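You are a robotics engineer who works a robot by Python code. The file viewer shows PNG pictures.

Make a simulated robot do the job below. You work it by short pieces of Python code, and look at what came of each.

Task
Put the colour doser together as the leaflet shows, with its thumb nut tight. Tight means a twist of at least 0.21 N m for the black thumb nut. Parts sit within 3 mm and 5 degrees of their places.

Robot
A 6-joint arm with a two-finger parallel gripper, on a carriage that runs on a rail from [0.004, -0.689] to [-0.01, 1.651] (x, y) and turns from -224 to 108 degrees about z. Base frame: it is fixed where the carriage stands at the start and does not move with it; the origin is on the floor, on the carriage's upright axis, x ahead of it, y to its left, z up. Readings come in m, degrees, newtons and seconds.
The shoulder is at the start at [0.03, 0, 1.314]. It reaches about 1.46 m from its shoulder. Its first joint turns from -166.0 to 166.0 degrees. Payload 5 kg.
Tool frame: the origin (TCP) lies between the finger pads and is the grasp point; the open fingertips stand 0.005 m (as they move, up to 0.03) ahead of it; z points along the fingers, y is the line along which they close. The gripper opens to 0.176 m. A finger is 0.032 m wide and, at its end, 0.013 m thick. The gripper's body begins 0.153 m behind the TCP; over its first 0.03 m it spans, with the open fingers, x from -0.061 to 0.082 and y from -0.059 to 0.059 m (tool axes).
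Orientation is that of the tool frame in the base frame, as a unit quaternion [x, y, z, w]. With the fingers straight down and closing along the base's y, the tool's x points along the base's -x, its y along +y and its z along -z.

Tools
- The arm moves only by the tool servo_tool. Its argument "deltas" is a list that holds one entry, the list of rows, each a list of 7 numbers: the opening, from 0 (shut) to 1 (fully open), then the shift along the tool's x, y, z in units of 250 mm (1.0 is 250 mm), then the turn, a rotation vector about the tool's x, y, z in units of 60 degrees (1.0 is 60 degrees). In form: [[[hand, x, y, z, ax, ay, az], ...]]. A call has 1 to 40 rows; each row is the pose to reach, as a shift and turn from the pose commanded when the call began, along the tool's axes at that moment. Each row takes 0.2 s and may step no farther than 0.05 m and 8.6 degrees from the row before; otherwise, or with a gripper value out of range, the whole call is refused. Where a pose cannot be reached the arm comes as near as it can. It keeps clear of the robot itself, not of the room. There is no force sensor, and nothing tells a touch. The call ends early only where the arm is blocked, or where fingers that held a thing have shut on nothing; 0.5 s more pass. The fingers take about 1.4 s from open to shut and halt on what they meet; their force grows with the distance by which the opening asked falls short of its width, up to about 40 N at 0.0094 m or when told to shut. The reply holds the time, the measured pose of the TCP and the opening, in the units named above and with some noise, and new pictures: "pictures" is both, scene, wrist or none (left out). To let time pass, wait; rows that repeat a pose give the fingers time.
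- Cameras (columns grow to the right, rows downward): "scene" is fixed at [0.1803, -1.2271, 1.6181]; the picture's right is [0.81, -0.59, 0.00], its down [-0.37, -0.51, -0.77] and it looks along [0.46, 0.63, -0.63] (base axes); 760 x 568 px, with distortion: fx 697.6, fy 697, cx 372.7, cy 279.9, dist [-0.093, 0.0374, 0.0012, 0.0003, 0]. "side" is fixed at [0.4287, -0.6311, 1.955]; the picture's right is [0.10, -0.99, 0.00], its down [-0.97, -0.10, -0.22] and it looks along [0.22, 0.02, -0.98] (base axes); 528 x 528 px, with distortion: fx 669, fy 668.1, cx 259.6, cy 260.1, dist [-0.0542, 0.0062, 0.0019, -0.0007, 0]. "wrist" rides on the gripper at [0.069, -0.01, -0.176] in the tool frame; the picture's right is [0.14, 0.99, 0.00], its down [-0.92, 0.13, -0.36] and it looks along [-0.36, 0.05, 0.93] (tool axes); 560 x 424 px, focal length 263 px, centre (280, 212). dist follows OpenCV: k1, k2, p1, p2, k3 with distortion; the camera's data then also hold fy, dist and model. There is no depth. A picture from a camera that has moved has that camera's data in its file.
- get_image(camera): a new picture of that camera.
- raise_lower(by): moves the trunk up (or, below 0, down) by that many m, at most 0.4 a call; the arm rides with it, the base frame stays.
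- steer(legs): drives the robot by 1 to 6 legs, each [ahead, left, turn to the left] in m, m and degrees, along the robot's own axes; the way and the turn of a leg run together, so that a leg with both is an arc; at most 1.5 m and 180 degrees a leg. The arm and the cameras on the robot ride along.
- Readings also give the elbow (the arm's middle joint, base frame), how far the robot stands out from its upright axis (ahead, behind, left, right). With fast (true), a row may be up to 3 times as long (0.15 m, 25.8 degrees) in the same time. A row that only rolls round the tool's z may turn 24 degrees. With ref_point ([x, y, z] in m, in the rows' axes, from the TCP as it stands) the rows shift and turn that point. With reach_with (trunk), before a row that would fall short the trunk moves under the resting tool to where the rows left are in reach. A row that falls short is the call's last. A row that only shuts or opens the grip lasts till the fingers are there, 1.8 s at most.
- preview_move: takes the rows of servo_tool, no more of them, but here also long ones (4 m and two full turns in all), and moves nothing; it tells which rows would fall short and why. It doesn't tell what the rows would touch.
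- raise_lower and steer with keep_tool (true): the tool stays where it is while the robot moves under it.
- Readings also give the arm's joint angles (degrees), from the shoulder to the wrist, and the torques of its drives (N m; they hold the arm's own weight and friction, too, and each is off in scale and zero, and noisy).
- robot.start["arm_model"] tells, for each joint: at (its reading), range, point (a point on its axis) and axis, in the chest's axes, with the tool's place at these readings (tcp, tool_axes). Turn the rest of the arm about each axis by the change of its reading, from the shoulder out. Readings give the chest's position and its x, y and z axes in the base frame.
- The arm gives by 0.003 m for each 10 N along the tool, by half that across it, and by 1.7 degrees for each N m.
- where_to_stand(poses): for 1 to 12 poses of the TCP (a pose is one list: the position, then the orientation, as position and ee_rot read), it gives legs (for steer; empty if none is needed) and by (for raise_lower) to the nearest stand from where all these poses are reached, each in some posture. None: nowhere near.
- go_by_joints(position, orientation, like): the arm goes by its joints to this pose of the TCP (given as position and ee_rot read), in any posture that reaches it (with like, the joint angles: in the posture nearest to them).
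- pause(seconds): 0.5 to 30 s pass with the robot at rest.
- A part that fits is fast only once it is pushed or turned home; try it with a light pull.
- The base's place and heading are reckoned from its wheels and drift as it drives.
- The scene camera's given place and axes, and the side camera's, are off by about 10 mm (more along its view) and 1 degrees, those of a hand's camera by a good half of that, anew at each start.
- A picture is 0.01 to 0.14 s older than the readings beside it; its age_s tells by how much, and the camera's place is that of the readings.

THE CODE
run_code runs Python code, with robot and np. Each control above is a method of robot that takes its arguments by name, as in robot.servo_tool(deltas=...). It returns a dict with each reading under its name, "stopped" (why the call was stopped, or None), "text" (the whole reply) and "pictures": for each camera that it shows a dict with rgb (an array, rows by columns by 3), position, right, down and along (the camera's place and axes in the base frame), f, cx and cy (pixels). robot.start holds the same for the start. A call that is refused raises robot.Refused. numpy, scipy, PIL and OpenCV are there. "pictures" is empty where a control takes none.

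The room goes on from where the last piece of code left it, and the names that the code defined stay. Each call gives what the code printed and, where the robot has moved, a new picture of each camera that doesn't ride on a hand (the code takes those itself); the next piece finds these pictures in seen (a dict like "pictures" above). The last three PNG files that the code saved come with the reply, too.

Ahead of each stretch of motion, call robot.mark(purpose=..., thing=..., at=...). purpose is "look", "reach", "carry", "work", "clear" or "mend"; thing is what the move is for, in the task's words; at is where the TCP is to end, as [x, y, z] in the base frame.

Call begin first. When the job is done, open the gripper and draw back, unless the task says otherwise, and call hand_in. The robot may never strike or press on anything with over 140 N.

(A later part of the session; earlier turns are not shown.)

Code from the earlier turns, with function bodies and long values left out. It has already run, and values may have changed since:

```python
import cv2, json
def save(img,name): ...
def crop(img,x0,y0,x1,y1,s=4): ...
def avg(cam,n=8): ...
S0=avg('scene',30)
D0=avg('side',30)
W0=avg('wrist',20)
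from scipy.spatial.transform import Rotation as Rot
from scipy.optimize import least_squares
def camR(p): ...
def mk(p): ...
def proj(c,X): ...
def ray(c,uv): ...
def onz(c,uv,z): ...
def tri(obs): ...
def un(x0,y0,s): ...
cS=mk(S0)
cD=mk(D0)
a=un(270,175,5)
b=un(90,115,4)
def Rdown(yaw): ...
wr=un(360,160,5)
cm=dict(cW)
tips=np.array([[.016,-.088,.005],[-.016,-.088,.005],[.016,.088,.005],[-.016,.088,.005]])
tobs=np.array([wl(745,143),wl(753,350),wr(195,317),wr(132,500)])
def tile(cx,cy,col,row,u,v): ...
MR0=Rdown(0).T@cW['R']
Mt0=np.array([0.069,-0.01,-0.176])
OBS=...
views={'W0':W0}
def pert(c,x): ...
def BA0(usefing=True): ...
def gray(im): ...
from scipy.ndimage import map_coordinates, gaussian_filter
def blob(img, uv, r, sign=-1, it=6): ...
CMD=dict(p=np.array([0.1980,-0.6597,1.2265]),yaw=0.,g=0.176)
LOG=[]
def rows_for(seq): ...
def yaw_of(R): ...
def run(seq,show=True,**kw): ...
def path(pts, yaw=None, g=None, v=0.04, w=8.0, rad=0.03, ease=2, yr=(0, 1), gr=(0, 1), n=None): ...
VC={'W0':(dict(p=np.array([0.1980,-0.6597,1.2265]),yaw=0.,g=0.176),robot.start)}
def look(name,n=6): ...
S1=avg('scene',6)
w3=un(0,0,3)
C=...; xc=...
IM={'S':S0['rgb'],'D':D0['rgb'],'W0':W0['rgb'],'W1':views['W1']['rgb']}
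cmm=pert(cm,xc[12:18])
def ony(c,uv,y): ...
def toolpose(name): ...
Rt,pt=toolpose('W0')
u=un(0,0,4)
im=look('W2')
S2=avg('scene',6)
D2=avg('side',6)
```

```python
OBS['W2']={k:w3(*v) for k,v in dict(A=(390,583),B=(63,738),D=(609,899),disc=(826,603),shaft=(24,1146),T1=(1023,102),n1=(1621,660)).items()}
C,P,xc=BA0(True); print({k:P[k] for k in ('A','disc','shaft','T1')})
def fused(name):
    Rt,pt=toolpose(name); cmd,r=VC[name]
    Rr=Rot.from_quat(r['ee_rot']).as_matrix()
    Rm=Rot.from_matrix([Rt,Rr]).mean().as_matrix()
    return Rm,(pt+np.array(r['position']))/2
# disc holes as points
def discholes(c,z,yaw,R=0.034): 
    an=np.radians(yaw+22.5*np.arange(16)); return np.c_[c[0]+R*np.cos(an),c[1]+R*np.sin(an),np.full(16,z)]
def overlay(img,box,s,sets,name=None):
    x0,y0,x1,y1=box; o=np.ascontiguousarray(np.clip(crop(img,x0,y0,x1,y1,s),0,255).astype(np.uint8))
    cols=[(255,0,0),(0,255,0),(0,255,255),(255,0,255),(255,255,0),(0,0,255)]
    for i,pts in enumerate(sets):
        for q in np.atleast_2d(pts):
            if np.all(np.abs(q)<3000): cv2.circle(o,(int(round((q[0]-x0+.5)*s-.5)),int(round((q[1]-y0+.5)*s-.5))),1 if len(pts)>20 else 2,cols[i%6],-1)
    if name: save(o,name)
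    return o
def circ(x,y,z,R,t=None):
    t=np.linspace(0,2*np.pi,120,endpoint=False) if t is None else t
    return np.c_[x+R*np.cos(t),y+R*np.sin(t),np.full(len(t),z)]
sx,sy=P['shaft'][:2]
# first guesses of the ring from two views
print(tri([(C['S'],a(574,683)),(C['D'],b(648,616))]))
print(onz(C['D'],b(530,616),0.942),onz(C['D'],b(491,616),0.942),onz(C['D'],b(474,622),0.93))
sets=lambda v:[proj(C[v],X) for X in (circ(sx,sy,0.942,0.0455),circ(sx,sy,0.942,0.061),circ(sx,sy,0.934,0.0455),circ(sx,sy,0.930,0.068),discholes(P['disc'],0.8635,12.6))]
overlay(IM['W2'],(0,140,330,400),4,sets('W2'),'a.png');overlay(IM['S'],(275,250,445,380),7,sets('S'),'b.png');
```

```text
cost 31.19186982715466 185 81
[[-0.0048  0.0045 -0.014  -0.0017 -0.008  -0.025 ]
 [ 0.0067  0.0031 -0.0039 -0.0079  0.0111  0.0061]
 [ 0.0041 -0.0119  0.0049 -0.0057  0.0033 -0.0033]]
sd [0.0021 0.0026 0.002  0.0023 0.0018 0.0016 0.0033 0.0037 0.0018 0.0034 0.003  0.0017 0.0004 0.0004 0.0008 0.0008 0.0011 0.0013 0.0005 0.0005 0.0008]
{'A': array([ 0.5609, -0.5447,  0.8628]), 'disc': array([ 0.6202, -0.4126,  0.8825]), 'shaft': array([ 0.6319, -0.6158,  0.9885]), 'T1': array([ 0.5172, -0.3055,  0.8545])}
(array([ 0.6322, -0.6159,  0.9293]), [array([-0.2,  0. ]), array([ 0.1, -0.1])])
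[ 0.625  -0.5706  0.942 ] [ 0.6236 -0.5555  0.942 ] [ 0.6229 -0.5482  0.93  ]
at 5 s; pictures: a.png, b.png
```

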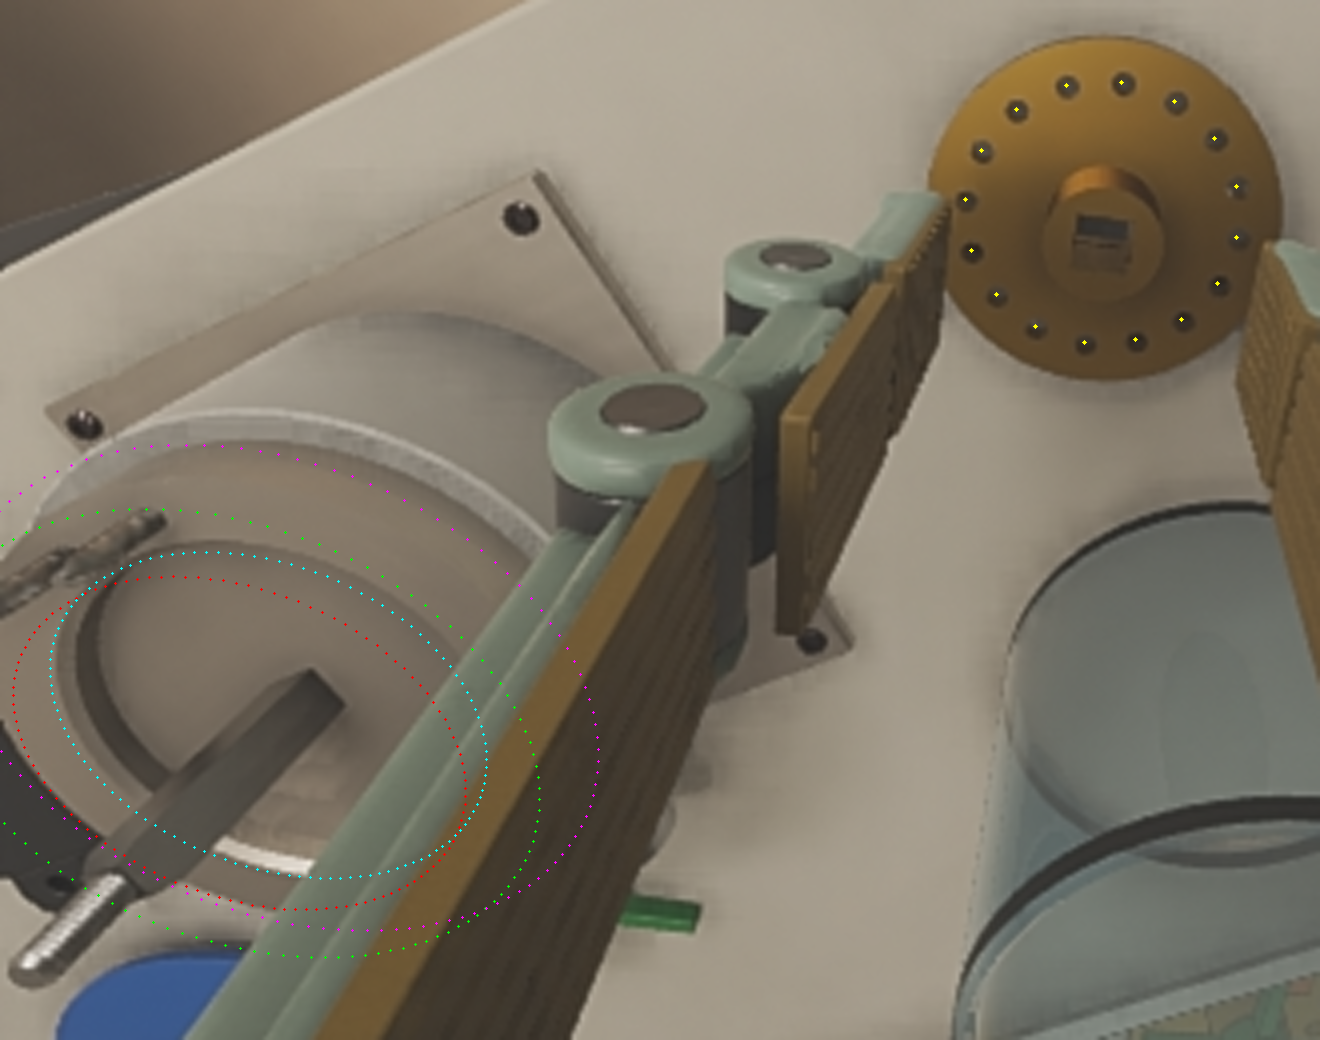

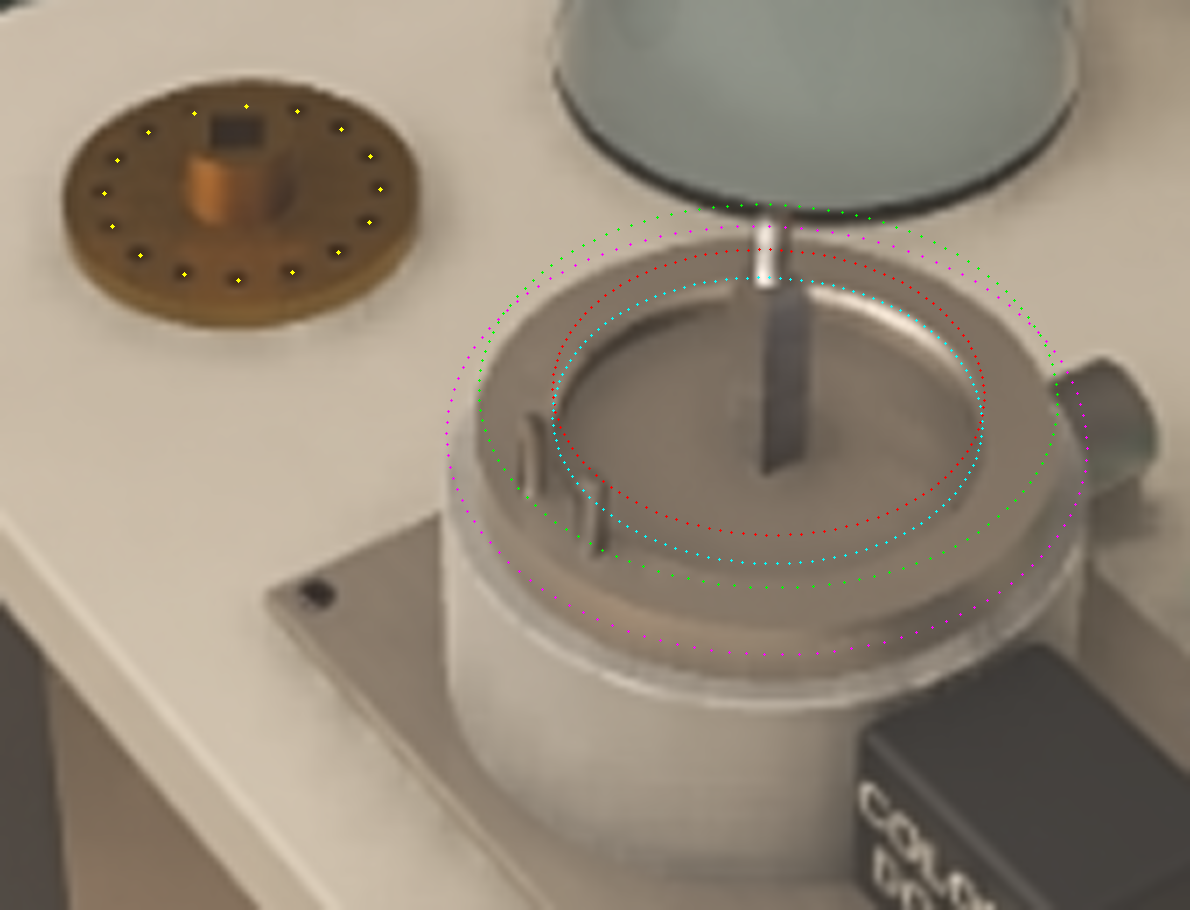

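```python
PAR={};PRI={};PO=[];EO={}
def par(n,v,sd=None,mean=None):
    PAR[n]=np.atleast_1d(np.array(v,float))
    PRI[n]=(PAR[n].copy() if mean is None else np.array(mean,float),np.ones(len(PAR[n]))*(0.05 if sd is None else np.array(sd)))
s6=np.array([.01,.01,.02,.017,.017,.017])
par('cS',xc[:6],s6,np.zeros(6));par('cD',xc[6:12],s6,np.zeros(6));par('cM',xc[12:],s6*.6,np.zeros(6))
TP={}
def addview(n):
    TP[n]=fused(n); IM[n]=views[n]['rgb']; par('v'+n,np.zeros(6),[.0004]*3+[.0015]*3)
for n in ('W0','W1','W2'): addview(n)
def tpose(v,Q=None):
    Q=Q or PAR; R,p=TP[v]; x=Q['v'+v]; return R@Rot.from_rotvec(x[3:]).as_matrix(),p+x[:3]
def cam(v,Q=None):
    Q=Q or PAR
    if v[0]=='S': return pert(cS,Q['cS'])
    if v[0]=='D': return pert(cD,Q['cD'])
    m=pert(cm,Q['cM'])
    if v[0]=='T': return m
    R,p=tpose(v,Q); m['t']=p+R@m['t']; m['R']=R@m['R']; return m
def rz(a): a=np.radians(a); return np.array([[np.cos(a),-np.sin(a),0],[np.sin(a),np.cos(a),0],[0,0,1]])
par('ax',P['shaft'][:2]);par('byaw',0,5);par('scr',[0.071,0.863]);par('ztop',0.9885);par('zt',0.8545);par('pin',[0.0527,0.011,0.951])
def B(Q,X): return np.atleast_2d(X)@rz(Q['byaw'][0]).T+np.r_[Q['ax'],0]
par('disc',[*P['disc'][:2],12.6],[.05,.05,10]);par('discg',[0.034,0.8635,0.8825,0.0445])
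def pfn(k):
    if k in 'ABCD':
        s={'A':(-1,1),'B':(-1,-1),'C':(1,-1),'D':(1,1)}[k]; return lambda Q:B(Q,[s[0]*Q['scr'][0],s[1]*Q['scr'][0],Q['scr'][1]])
    if k=='shaft': return lambda Q:B(Q,[0,0,Q['ztop'][0]])
    if k in('pin1','pin2'): return lambda Q:B(Q,[-Q['pin'][0],Q['pin'][1]*(1 if k=='pin1' else -1),Q['pin'][2]])
    if k=='disc': return lambda Q:np.r_[Q['disc'][:2],Q['discg'][2]]
    if k[0]=='T':
        if k not in PAR: par(k,P[k][:2])
        return lambda Q:np.r_[Q[k],Q['zt']]
    if k not in PAR: par(k,P[k])
    return lambda Q:Q[k]
for v,o in OBS.items():
    for k,uv in o.items():
        if k.startswith('glass'): continue
        PO.append((v,pfn(k),np.atleast_2d(uv),0.8 if k in('shaft','pin1','pin2','knob') or k[0] in 'TL' else 0.35,k))
def addblobs(v,fn,idx,r,sig=0.25,tag='',img=None):
    idx=list(idx); uv=proj(cam(v),fn(PAR)[idx]); g=gray(IM[v] if img is None else img)
    o=np.array([blob(g,q,r) for q in uv]); ok=np.linalg.norm(o-uv,axis=1)<1.8; idx=list(np.array(idx)[ok])
    PO.append((v,lambda Q:fn(Q)[idx],o[ok],sig,tag)); return ok.sum()
dh=lambda Q:discholes(Q['disc'],Q['discg'][1],Q['disc'][2],Q['discg'][0])
print(addblobs('S',dh,[0,1]+list(range(4,16)),1.5,tag='dh'),addblobs('D',dh,range(16),1.8,tag='dh'),addblobs('W1',dh,range(4,16),2,tag='dh'),addblobs('W2',dh,range(16),2.9,tag='dh'),addblobs('W0',dh,range(2,14),1.2,tag='dh'))
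def edges(img,uv,nr,w=2.0,pol=0,thr=3,sm=0.6):
    im=gaussian_filter(img.astype(float),(sm,sm,0)); s=np.arange(-w-.5,w+.51,.125)
    X=uv[:,None,0]+nr[:,None,0]*s;Y=uv[:,None,1]+nr[:,None,1]*s
    V=np.stack([map_coordinates(im[...,k],[Y,X],order=3,mode='nearest') for k in range(3)],-1)
    G=np.gradient(V,.125,axis=1); M=np.linalg.norm(G,axis=2)/1.73
    if np.ndim(pol): M=np.clip(G@np.array(pol,float),0,None)
    elif pol: M=M*(np.sign(G.sum(2))==pol)
    i=M.argmax(1); ok=(i>1)&(i<len(s)-2)&(M.max(1)>thr)&(uv[:,0]>3)&(uv[:,1]>3)&(uv[:,0]<img.shape[1]-4)&(uv[:,1]<img.shape[0]-4)
    i=np.clip(i,1,len(s)-2);k=np.arange(len(i));m0,m1,m2=M[k,i-1],M[k,i],M[k,i+1]
    d=s[i]+.125*np.clip((m0-m2)/(2*(m0-2*m1+m2)-1e-9),-1,1)
    return uv+nr*d[:,None],ok
def addedge(tag,v,fn,t,w=2.0,pol=0,sig=0.5,thr=3,img=None,mask=None):
    # fn(Q,t) -> points; for circles run counter-clockwise the normal points outward
    t=np.array(t,float);c=cam(v);uv=proj(c,fn(PAR,t));tg=proj(c,fn(PAR,t+1e-3))-uv;tg/=np.linalg.norm(tg,axis=1)[:,None]
    nr=np.c_[-tg[:,1],tg[:,0]]; o,ok=edges(IM[v] if img is None else img,uv,nr,w,pol,thr)
    if mask is not None: ok&=mask(uv)
    tt=t[ok]; EO[(tag,v)]=(v,lambda Q:fn(Q,tt),o[ok],nr[ok],sig); return ok.sum()
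def solve(free=None,verbose=True,tags=None):
    ks=list(PAR) if free is None else list(free); n=np.cumsum([0]+[len(PAR[k]) for k in ks])
    po=[o for o in PO if tags is None or o[4] in tags]; eo=[o for k,o in EO.items() if (tags is None or k[0] in tags) and len(o[2])]
    vs={o[0] for o in po}|{o[0] for o in eo}
    def unp(x):
        Q=dict(PAR); Q.update({k:x[n[i]:n[i+1]] for i,k in enumerate(ks)}); return Q
    def rob(e): return np.sign(e)*np.sqrt(4*np.log1p(e*e/4))
    def res(x):
        Q=unp(x);Cc={v:cam(v,Q) for v in vs}
        r=[rob(((proj(Cc[v],fn(Q))-uv)/s).ravel()) for v,fn,uv,s,_ in po]
        r+=[rob(((proj(Cc[v],fn(Q))-uv)*nr).sum(1)/s) for v,fn,uv,nr,s in eo]
        r+=[(Q[k]-PRI[k][0])/PRI[k][1] for k in ks]
        return np.concatenate(r)
    s=least_squares(res,np.concatenate([PAR[k] for k in ks]),x_scale='jac',max_nfev=30)
    PAR.update({k:v.copy() for k,v in unp(s.x).items()}); sd=np.sqrt(np.diag(np.linalg.inv(s.jac.T@s.jac)))
    SD.update({k:sd[n[i]:n[i+1]] for i,k in enumerate(ks)})
    if verbose: print('chi2/n',round(2*s.cost/len(s.fun),3),len(s.fun))
SD={}
def show(*ks):
    for k in ks: print(k,PAR[k],'+-',SD.get(k))
def arc(a0,a1,st=6): return np.radians(np.arange(a0,a1,st))
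par('ringo',[0.061,0.932]);par('ringi',[0.0455,0.932]);par('floor',[0.0455,0.924],[.002,.01]);par('shi',[0.0615,0.919]);par('sho',[0.069,0.918])
def axc(k): return lambda Q,t:circ(*Q['ax'],Q[k][1],Q[k][0],t)
# fingertips in the wrist pictures
par('fw',0.0157,0.0005);par('tz0',0.005,0.0005);par('tz1',0.024,.003);par('tz2',0.03,.001);par('gg',[0,0,0],0.0006)
def ftips(g,z,w_): return np.array([[w_,-g/2,z],[-w_,-g/2,z],[w_,g/2,z],[-w_,g/2,z]])
ua,ub=un(165,175,14),un(325,195,14)
PO.append(('T',lambda Q:ftips(.176+Q['gg'][0],Q['tz0'][0],Q['fw'][0]),tobs,0.5,'tips'))
PO.append(('T',lambda Q:ftips(.111+Q['gg'][1],Q['tz1'][0],Q['fw'][0]),np.array([ua(549,165),ua(530,698),ub(330,170),ub(198,662)]),0.5,'tips'))
solve([k for k in PAR if k not in('ringo','ringi','floor','shi','sho')]); show('cM','ax','byaw','disc','discg','zt','scr','pin','ztop','tz1','fw','vW0','vW1','vW2')
T=arc(0,360,3)
sets=lambda v:[proj(cam(v),axc(k)(PAR,T)) for k in ('ringo','ringi','floor','shi','sho')]
save(np.hstack([overlay(IM['W2'],(0,230,150,390),5,sets('W2')),overlay(IM['W1'],(160,205,260,305),8,sets('W1'))]),'a.png')
save(np.hstack([overlay(IM['S'],(335,275,435,375),8,sets('S')),overlay(IM['D'],(202,222,302,322),8,sets('D'))]),'b.png')
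save(crop(IM['W2'],215,170,345,260,11),'c.png')
```

```text
11 16 12 16 8
chi2/n 0.293 370
cM [ 0.0048 -0.0119  0.0051 -0.0055  0.0002 -0.005 ] +- [0.0004 0.0004 0.0008 0.0017 0.0016 0.0015]
ax [ 0.6321 -0.6163] +- [0.0006 0.0005]
byaw [0.1391] +- [0.1355]
disc [ 0.6202 -0.4131 12.648 ] +- [0.0005 0.0004 0.1306]
discg [0.0342 0.8638 0.8817 0.0445] +- [0.0001 0.0011 0.0012 0.05  ]
zt [0.8549] +- [0.0016]
scr [0.0711 0.8629] +- [0.0002 0.001 ]
pin [0.0526 0.011  0.9508] +- [0.0008 0.0006 0.0015]
ztop [0.9886] +- [0.001]
tz1 [0.0246] +- [0.0008]
fw [0.0156] +- [0.0002]
vW0 [ 0.     -0.      0.      0.0001  0.     -0.0001] +- [0.0004 0.0004 0.0004 0.0012 0.0013 0.0011]
vW1 [ 0.0001  0.0001 -0.0001 -0.0002 -0.      0.0003] +- [0.0003 0.0003 0.0004 0.0012 0.0013 0.0011]
vW2 [-0.0001 -0.      0.      0.0001 -0.0002  0.0001] +- [0.0003 0.0003 0.0004 0.0012 0.0014 0.0011]
at 5 s; pictures: a.png, b.png, c.png
```

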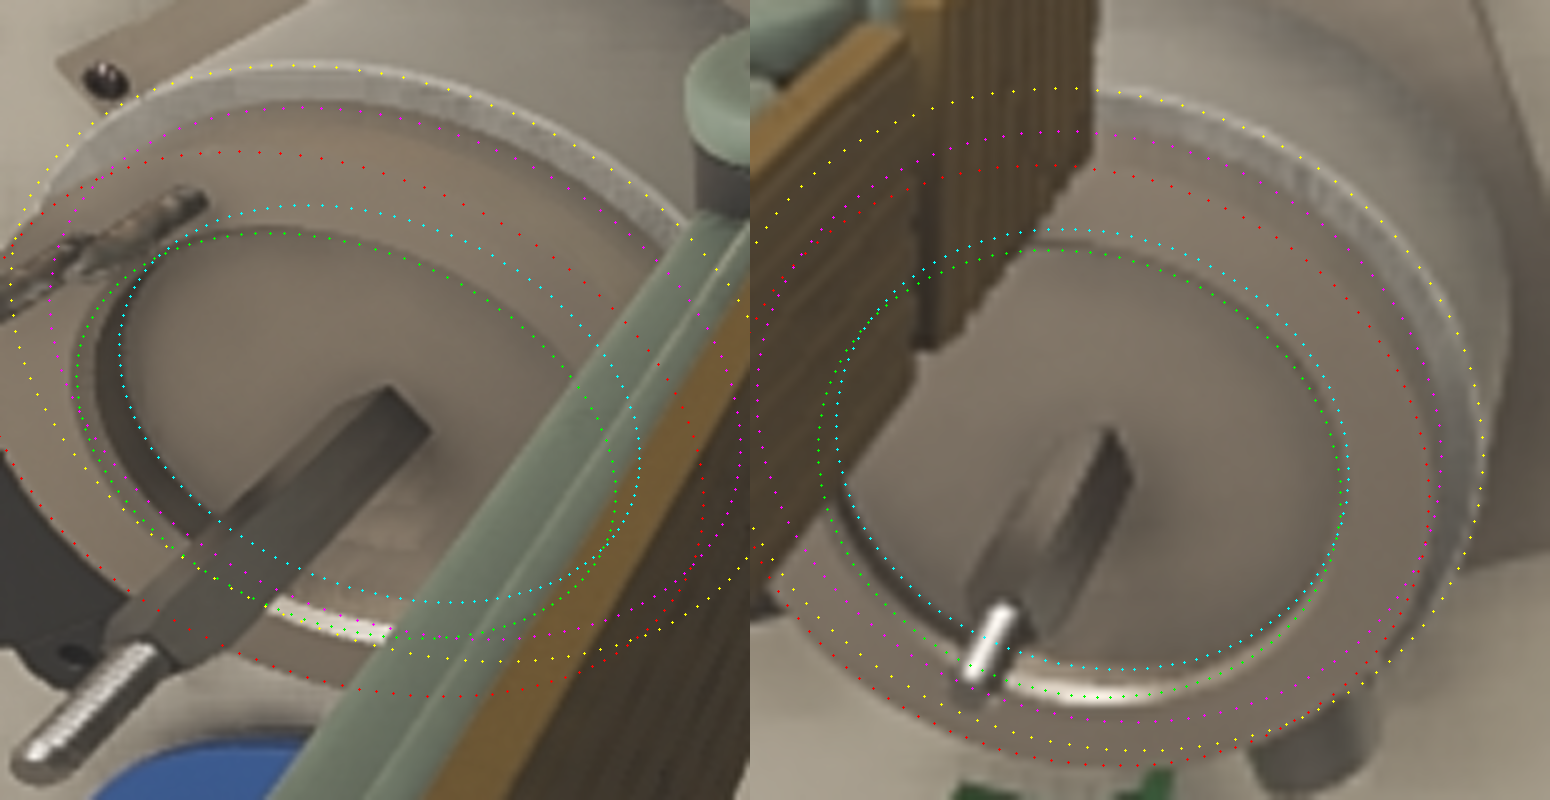

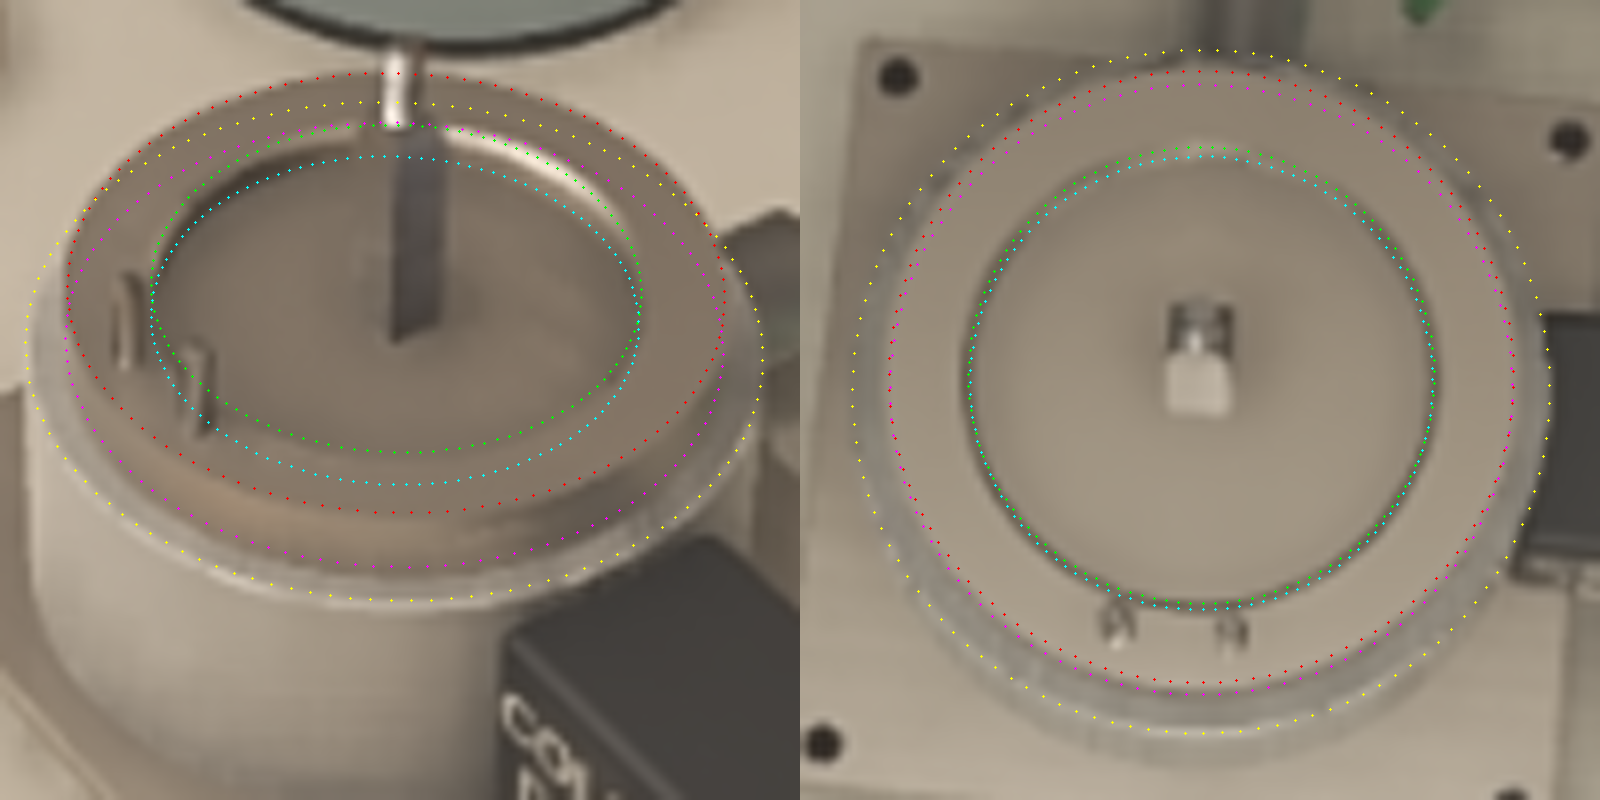

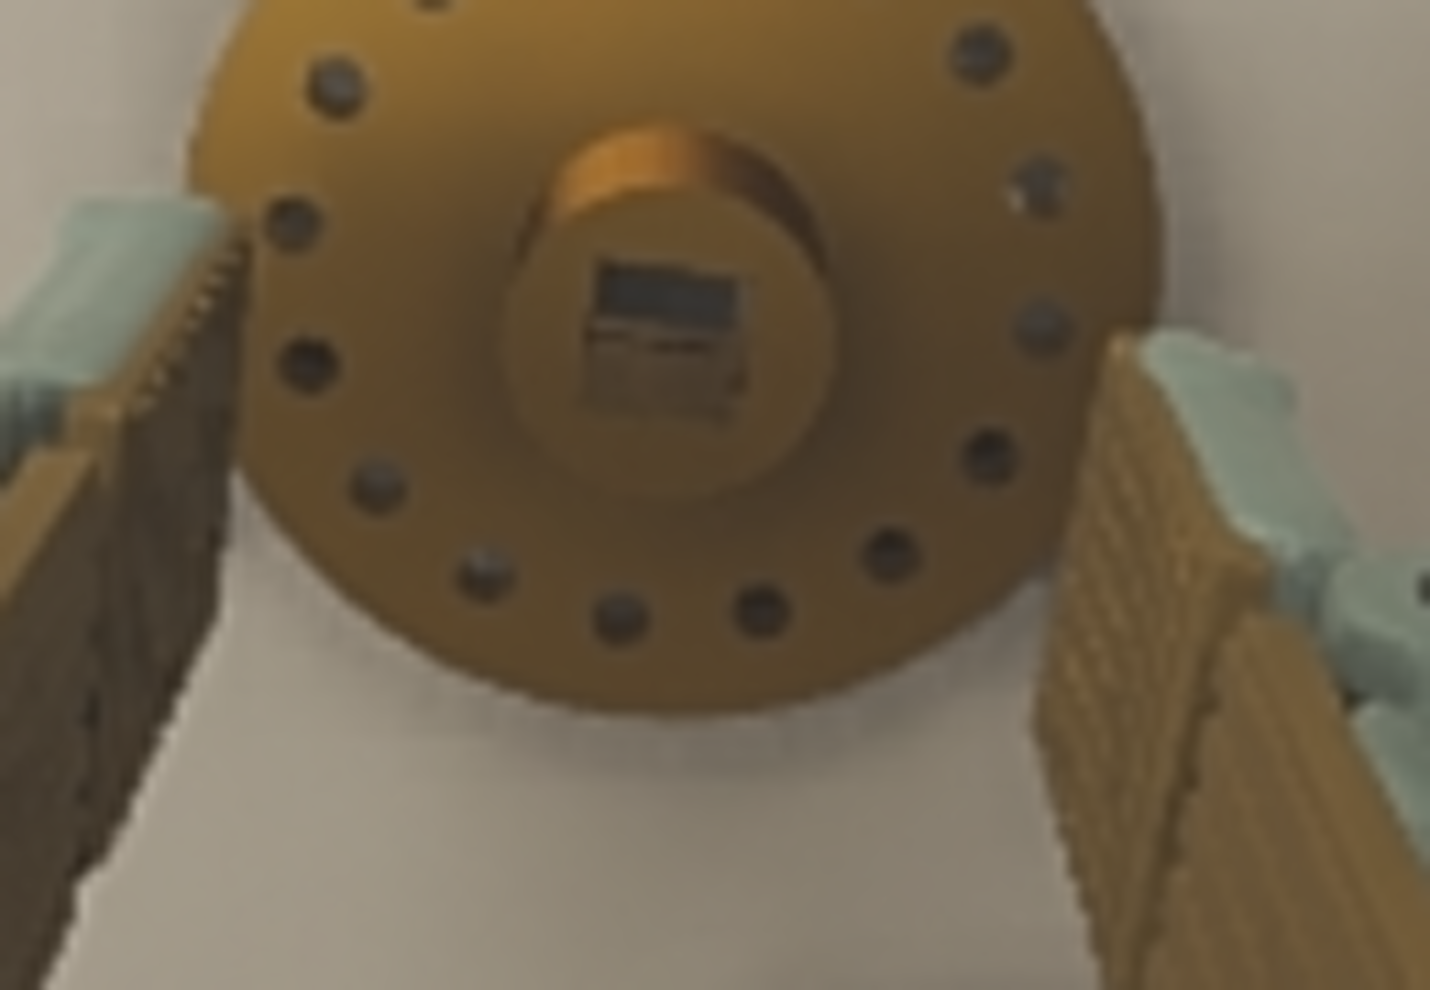

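```python
u=un(0,230,5)
for q in [(390,385),(432,430),(337,402)]: print(onz(cam('W2'),u(*q),0.925)-np.r_[PAR['ax'],0])
u=un(225,245,16)
for q in [(366,459),(492,471)]: print('D base',onz(cam('D'),u(*q),0.925)-np.r_[PAR['ax'],0])
for q in [(369,234),(502,243),(496,350),(364,341)]: print('D top',onz(cam('D'),u(*q),0.97)-np.r_[PAR['ax'],0])
u=un(215,170,11)
print('hub dia',np.linalg.norm(onz(cam('W2'),u(499,330),0.882)-onz(cam('W2'),u(838,350),0.882)))
print('hole',[onz(cam('W2'),u(*q),0.882) for q in [(594,257),(750,280),(735,427),(578,405)]])
PO.append(('T',lambda Q:ftips(.0615+Q['gg'][2],Q['tz2'][0],Q['fw'][0]),np.array([u(254,212),u(222,618),u(1110,335),u(1030,715)]),0.6,'tips'))
solve([k for k in PAR if k not in('ringo','ringi','floor','shi','sho')]); show('cM','ax','disc','tz2','gg','zt')
tgt=np.array([PAR['disc'][0]-0.0006,PAR['disc'][1]-0.0003,0.8955])
sq=path([tgt],g=0.045,v=0.02)
r=run(sq+[(tgt,CMD['yaw'],0.0)])
im=look('W3'); addview('W3'); save(crop(im,180,130,380,300,7),'a.png')
```

```text
[-0.0058  0.0071  0.925 ]
[0.0055 0.0073 0.925 ]
[-0.0066 -0.0041  0.925 ]
D base [-0.0074  0.0061  0.925 ]
D base [-0.0073 -0.0064  0.925 ]
D top [0.0056 0.007  0.97  ]
D top [ 0.006  -0.0056  0.97  ]
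D top [-0.0043 -0.006   0.97  ]
D top [-0.0047  0.0064  0.97  ]
hub dia 0.028625989694288218
hole [array([ 0.6108, -0.4154,  0.882 ]), array([ 0.618 , -0.4043,  0.882 ]), array([ 0.6295, -0.4108,  0.882 ]), array([ 0.6222, -0.4222,  0.882 ])]
chi2/n 0.292 378
cM [ 0.0049 -0.0118  0.0051 -0.0055  0.0002 -0.0048] +- [0.0004 0.0004 0.0008 0.0017 0.0016 0.0015]
ax [ 0.6322 -0.6163] +- [0.0006 0.0005]
disc [ 0.6203 -0.4131 12.6389] +- [0.0005 0.0004 0.1298]
tz2 [0.0301] +- [0.0007]
gg [-0.0002  0.0003  0.    ] +- [0.0005 0.0004 0.0004]
zt [0.855] +- [0.0016]
t 6.5 stopped stopped in row 5: the arm was blocked; the commanded pose is now the measured one cmd [ 0.6197 -0.4134  0.8955] -32.4 err mm [-1.4 -7.7 14.1] yaw -32.3 z [-0.0218 -0.0249] grip 0.0179
   q [34.6, 52.0, 0.0, 110.5, -6.3, 17.8, 3.8] tau [0.0, -58.49, -0.31, -7.06, 3.2, -0.49, -2.09]
W3 tcp from camera data - cmd (mm) [ 0.41 -6.98 15.57] yaw -32.42 [-0.0217 -0.026 ]
at 7 s; pictures: scene, side, a.png
```

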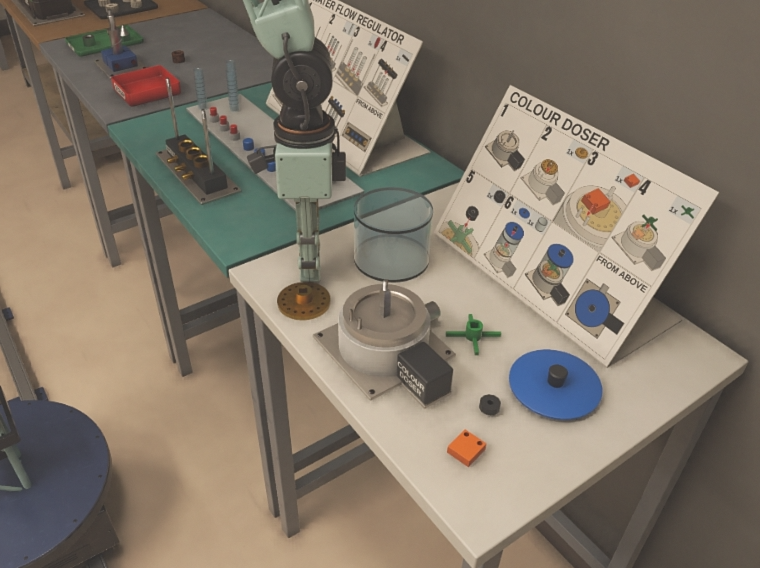

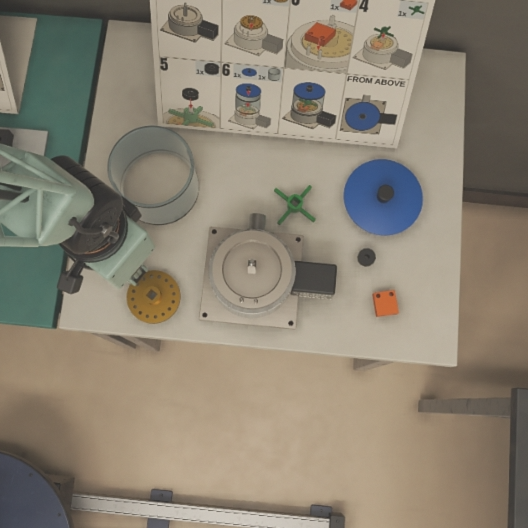

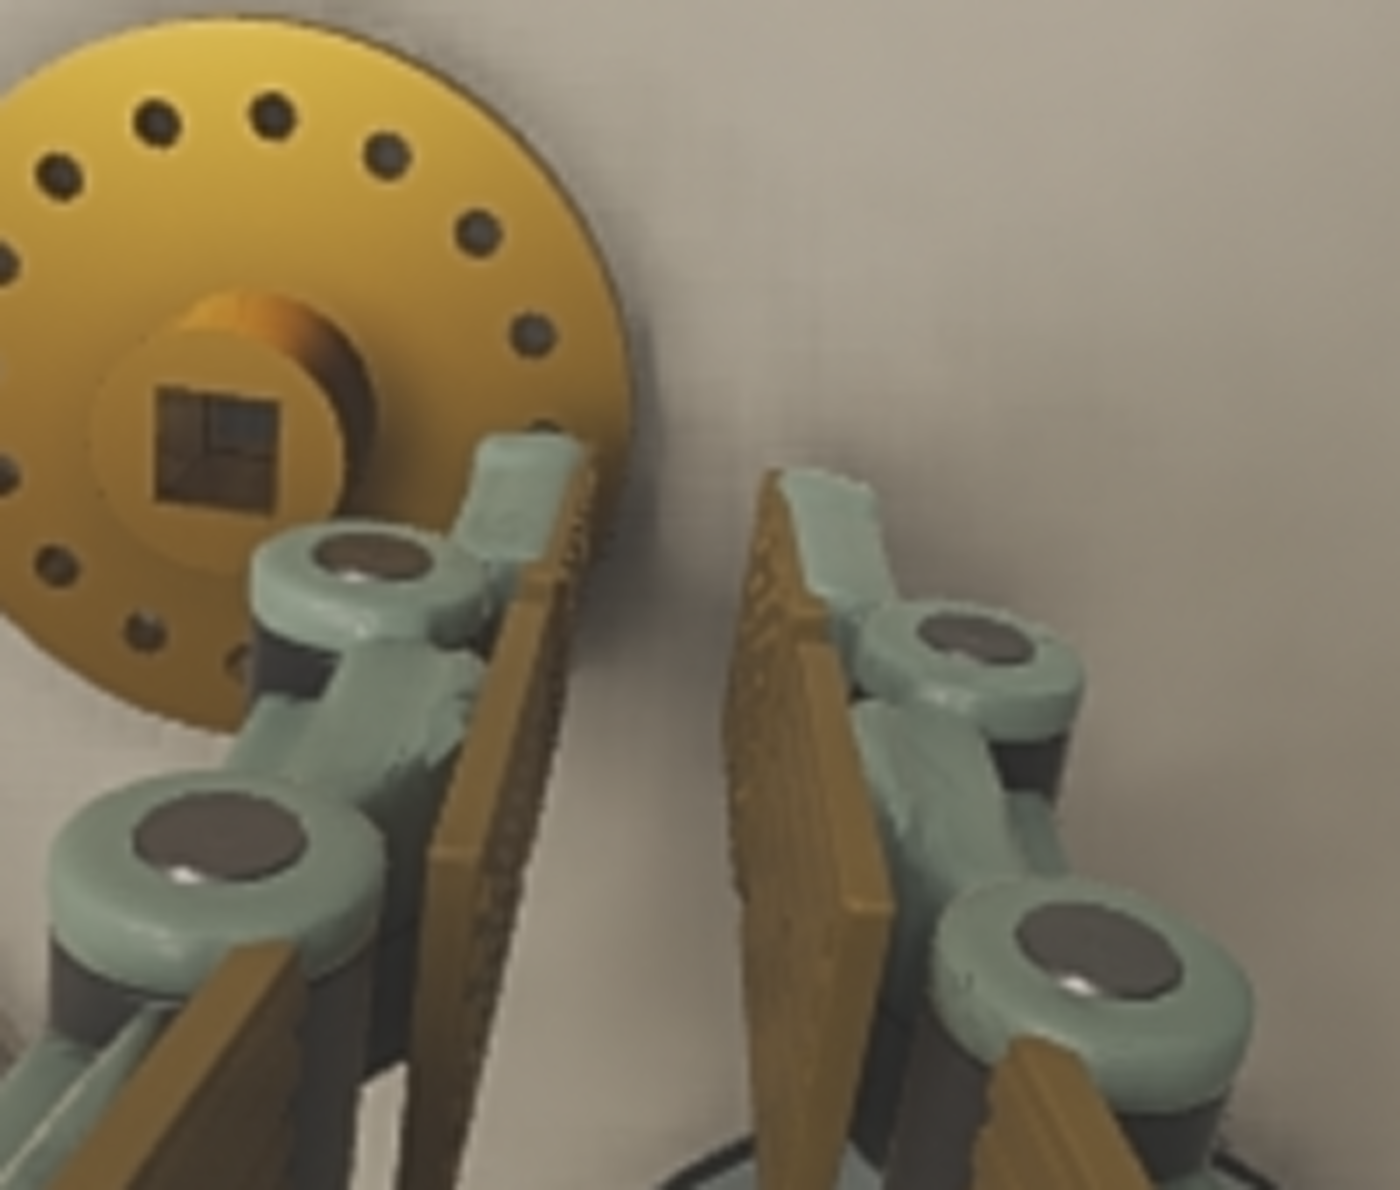

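```python
print(r['text']); print(LOG[-2][1]['text'])
print([ (np.round(s[0],4),s[1],s[2]) for s in sq])
W3b=avg('wrist',4); print(W3b['position'],views['W3']['position'],views['W2']['position'])
S3=avg('scene',8); D3=avg('side',8)
c3=cam('W3')
overlay(W3b['rgb'],(0,0,560,424),3,[proj(c3,np.vstack([pfn(k)(PAR) for k in ('A','B','D','T1','n1','shaft')])),proj(c3,dh(PAR)),proj(cam('T'),ftips(0.0179,0.028,.0156))],'a.png')
save(np.hstack([crop(S2['rgb'],230,0,370,330,4),crop(S3['rgb'],230,0,370,330,4)]),'b.png')
save(np.hstack([crop(D2['rgb'],0,120,200,340,4),crop(D3['rgb'],0,120,200,340,4)]),'c.png')
```

```text
time: 6.5
position: [0.6183, -0.4211, 0.9096]
ee_rot: [0.278, 0.96, -0.015, -0.007]
grip_width: 0.0179
joint angles: [34.6, 52.0, 0.0, 110.5, -6.3, 17.8, 3.8]
joint torques: [0.0, -58.49, -0.31, -7.06, 3.2, -0.49, -2.09]
elbow: [0.4734, -0.3067, 1.6758]
joints allow a turn about the tool's z of: [170.0, -170.0]
trunk travel left (down, up): [-0.281, 0.069]
robot x, y, heading: [-0.0001, 0.0011, -0.1]
stands out: [0.694, 0.247, 1.882, 0.92]
chest position: [0.0003, -0.0005, 1.3147]
chest axes: [[1.0, -0.0006, 0.0], [0.0006, 1.0, 0.0002], [0.0, -0.0002, 1.0]]
stopped in row 5: the arm was blocked; the commanded pose is now the measured one
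time: 4.9
position: [0.6188, -0.413, 0.9453]
ee_rot: [0.277, 0.961, 0.0, -0.001]
grip_width: 0.0612
joint angles: [35.0, 48.9, 0.0, 111.5, 0.0, 19.7, -2.7]
joint torques: [-0.18, -71.02, -0.2, -9.74, 0.14, 0.31, -0.44]
elbow: [0.457, -0.2966, 1.7067]
joints allow a turn about the tool's z of: [170.0, -170.0]
trunk travel left (down, up): [-0.281, 0.069]
robot x, y, heading: [-0.0001, 0.001, -0.1]
stands out: [0.689, 0.247, 1.882, 0.92]
chest position: [0.0003, -0.0005, 1.3148]
chest axes: [[1.0, 0.0, 0.0], [0.0, 1.0, 0.0], [0.0, 0.0, 1.0]]
[(array([ 0.6187, -0.4131,  0.9368]), np.float64(-32.4), np.float64(0.059166666666666666)), (array([ 0.6191, -0.4132,  0.9202]), np.float64(-32.4), np.float64(0.0535)), (array([ 0.6195, -0.4133,  0.9038]), np.float64(-32.4), np.float64(0.04783333333333333)), (array([ 0.6197, -0.4134,  0.8955]), np.float64(-32.4), np.float64(0.045))]
[ 0.5603 -0.3872  1.0876] [ 0.5603 -0.3872  1.0876] [ 0.5565 -0.3841  1.1224]
at 7 s; pictures: a.png, b.png, c.png
```

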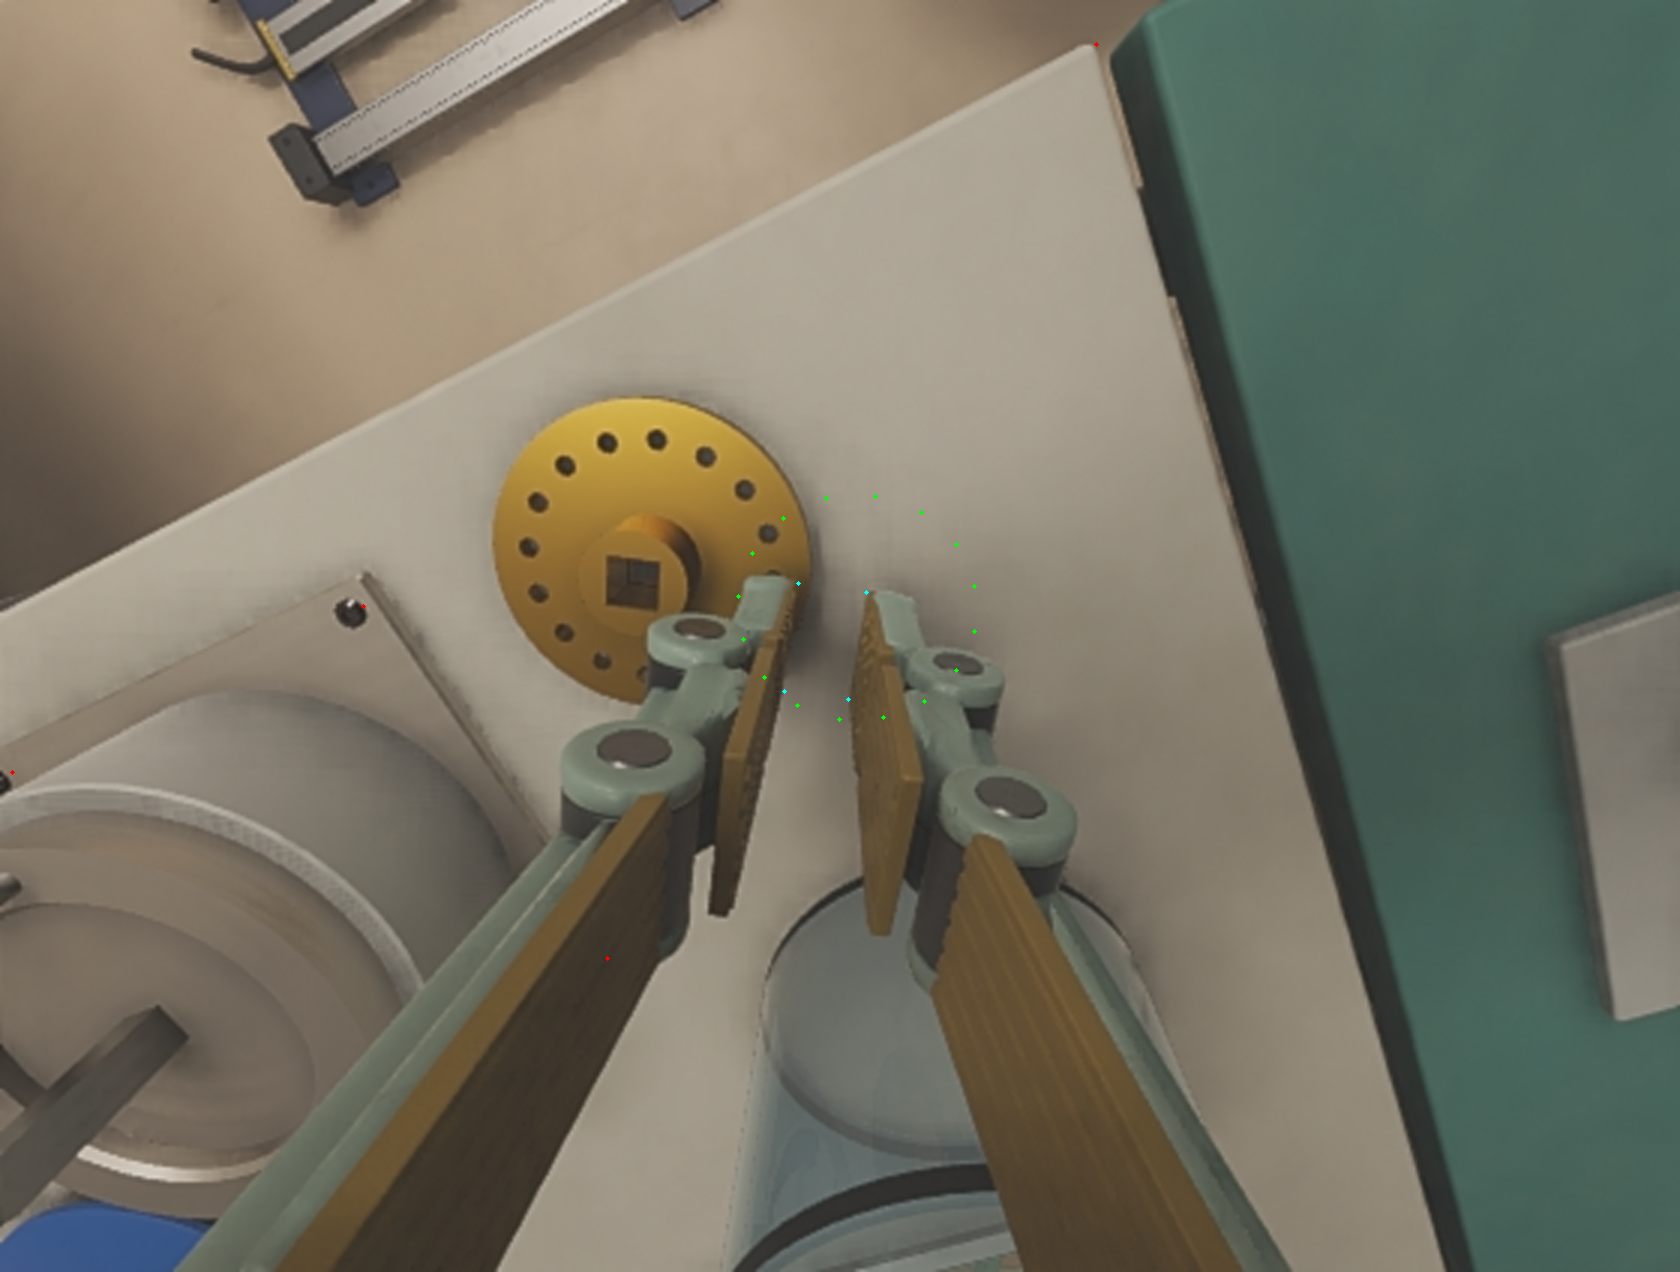

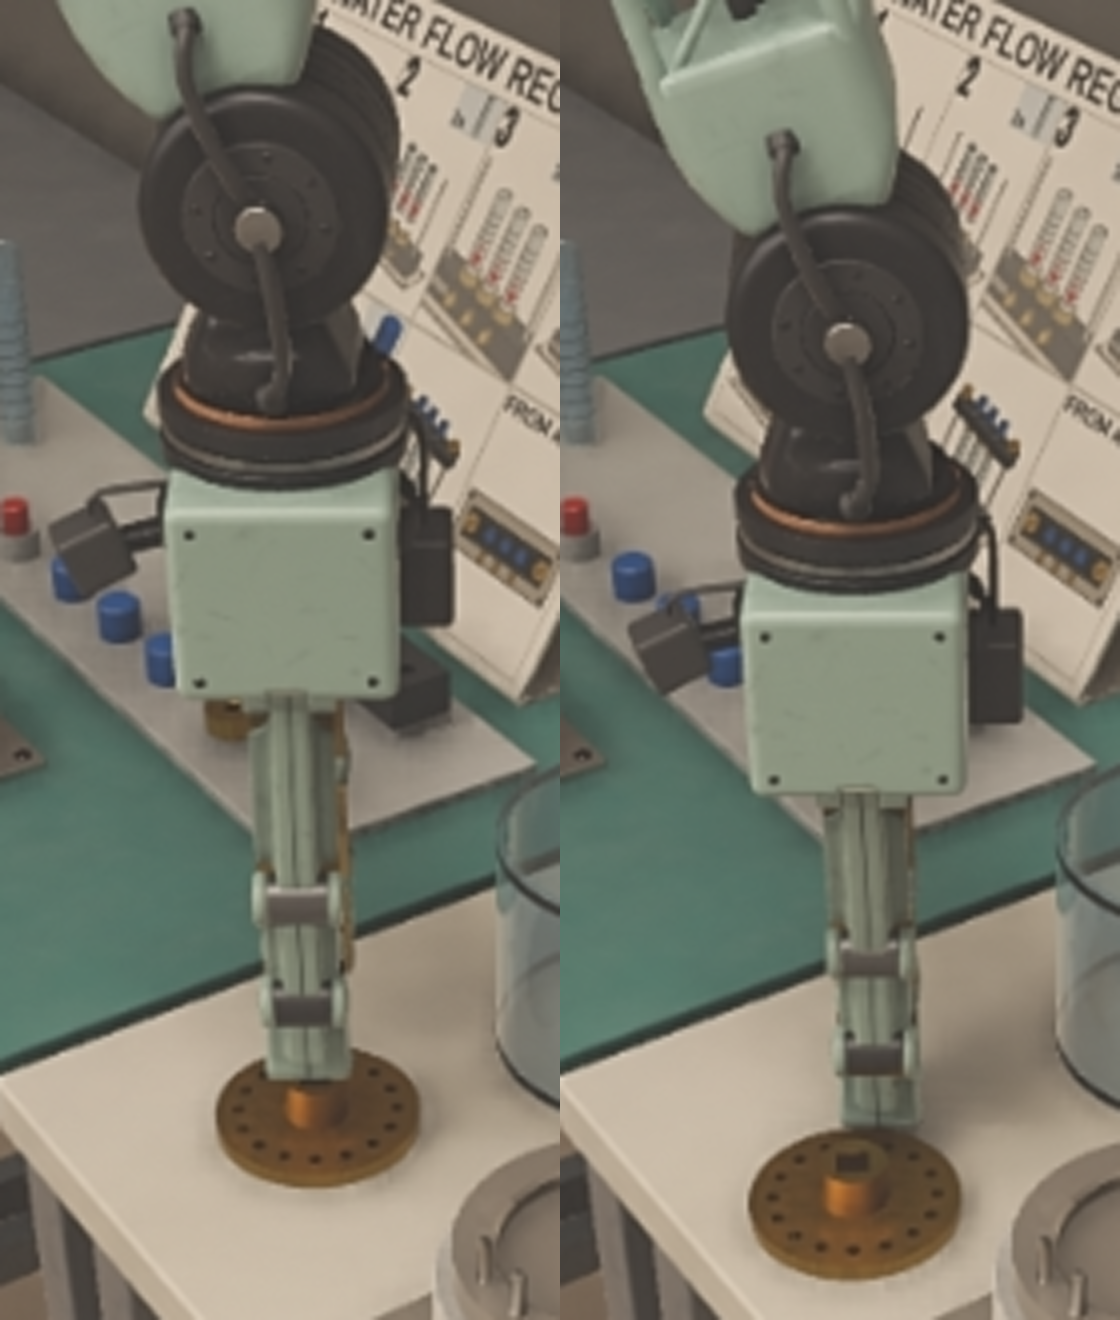

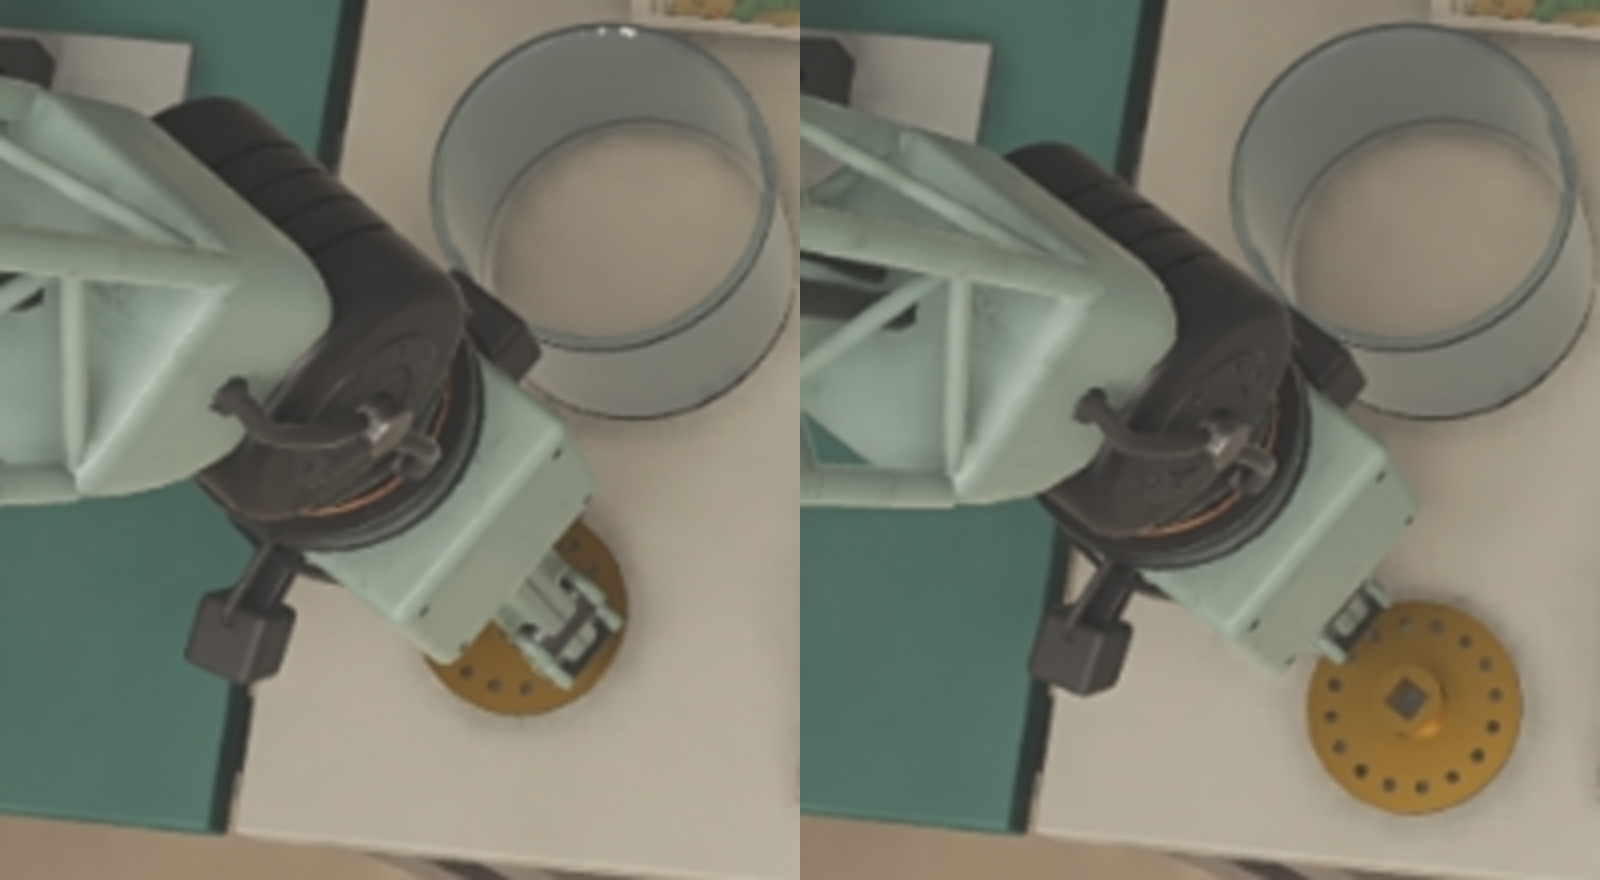

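```python
IM['W3']=W3b['rgb'];IM['S3']=S3['rgb'];IM['D3']=D3['rgb']
u=un(180,130,7)
X,e=tri([(cam('S'),un(230,0,4)(852-560,1162)),(cam('D'),un(0,120,4)(1406-800,698))]);print(X,e)
par('disc2',[X[0],X[1],12.6],[.05,.05,10])
dh2=lambda Q:discholes(Q['disc2'],Q['discg'][1],Q['disc2'][2],Q['discg'][0])
print(addblobs('S3',dh2,[0,1]+list(range(4,16)),1.5,tag='dh2'),addblobs('D3',dh2,range(0,13),1.8,tag='dh2'))
solve(['disc2'],tags=['dh2']);show('disc2')
par('vW3',np.zeros(6),[.005]*3+[.02]*3)
for k,q in dict(A=(350,612),B=(-3,783),T1=(1094,43)).items(): PO.append(('W3',pfn(k),np.atleast_2d(w3(*q)),0.5 if k=='A' else 1,'w3'))
PO.append(('W3',lambda Q:np.r_[Q['disc2'][:2],Q['discg'][2]],np.atleast_2d(u(217,450)),0.4,'w3'))
solve(['vW3'],tags=['w3']); print(addblobs('W3',dh2,range(1,14),3.3,tag='w3')); solve(['vW3'],tags=['w3']);show('vW3')
R,p=tpose('W3');print(p,yaw_of(R),R[:2,2]); print(toolpose('W3')[1])
c3=cam('W3')
overlay(W3b['rgb'],(0,0,560,424),3,[proj(c3,np.vstack([pfn(k)(PAR) for k in ('A','B','D','T1','n1','shaft')])),proj(c3,dh2(PAR))]+[proj(c3,axc(k)(PAR,T)) for k in ('ringi','sho')],'a.png')
save(np.hstack([np.abs(S3['rgb']-S0['rgb'])[:528]*6,np.abs(D3['rgb']-D0['rgb'])*6]),'b.png')
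save(np.abs(views['W3']['rgb']-W3b['rgb'])*6,'c.png')
```

```text
[ 0.5831 -0.4571  0.8818] [array([ 0.1, -0. ]), array([-0.1,  0.1])]
14 12
chi2/n 0.382 55
disc2 [ 0.5831 -0.4573 13.2584] +- [0.0001 0.0001 0.1607]
chi2/n 0.16 14
11
chi2/n 0.14 36
vW3 [ 0.0001  0.0019 -0.0033 -0.0007  0.002   0.0013] +- [0.0004 0.0002 0.0006 0.005  0.0064 0.0016]
[ 0.6193 -0.4189  0.907 ] -32.43649749761082 [-0.0231 -0.0238]
[ 0.6201 -0.4203  0.9111]
at 7 s; pictures: a.png, b.png, c.png
```

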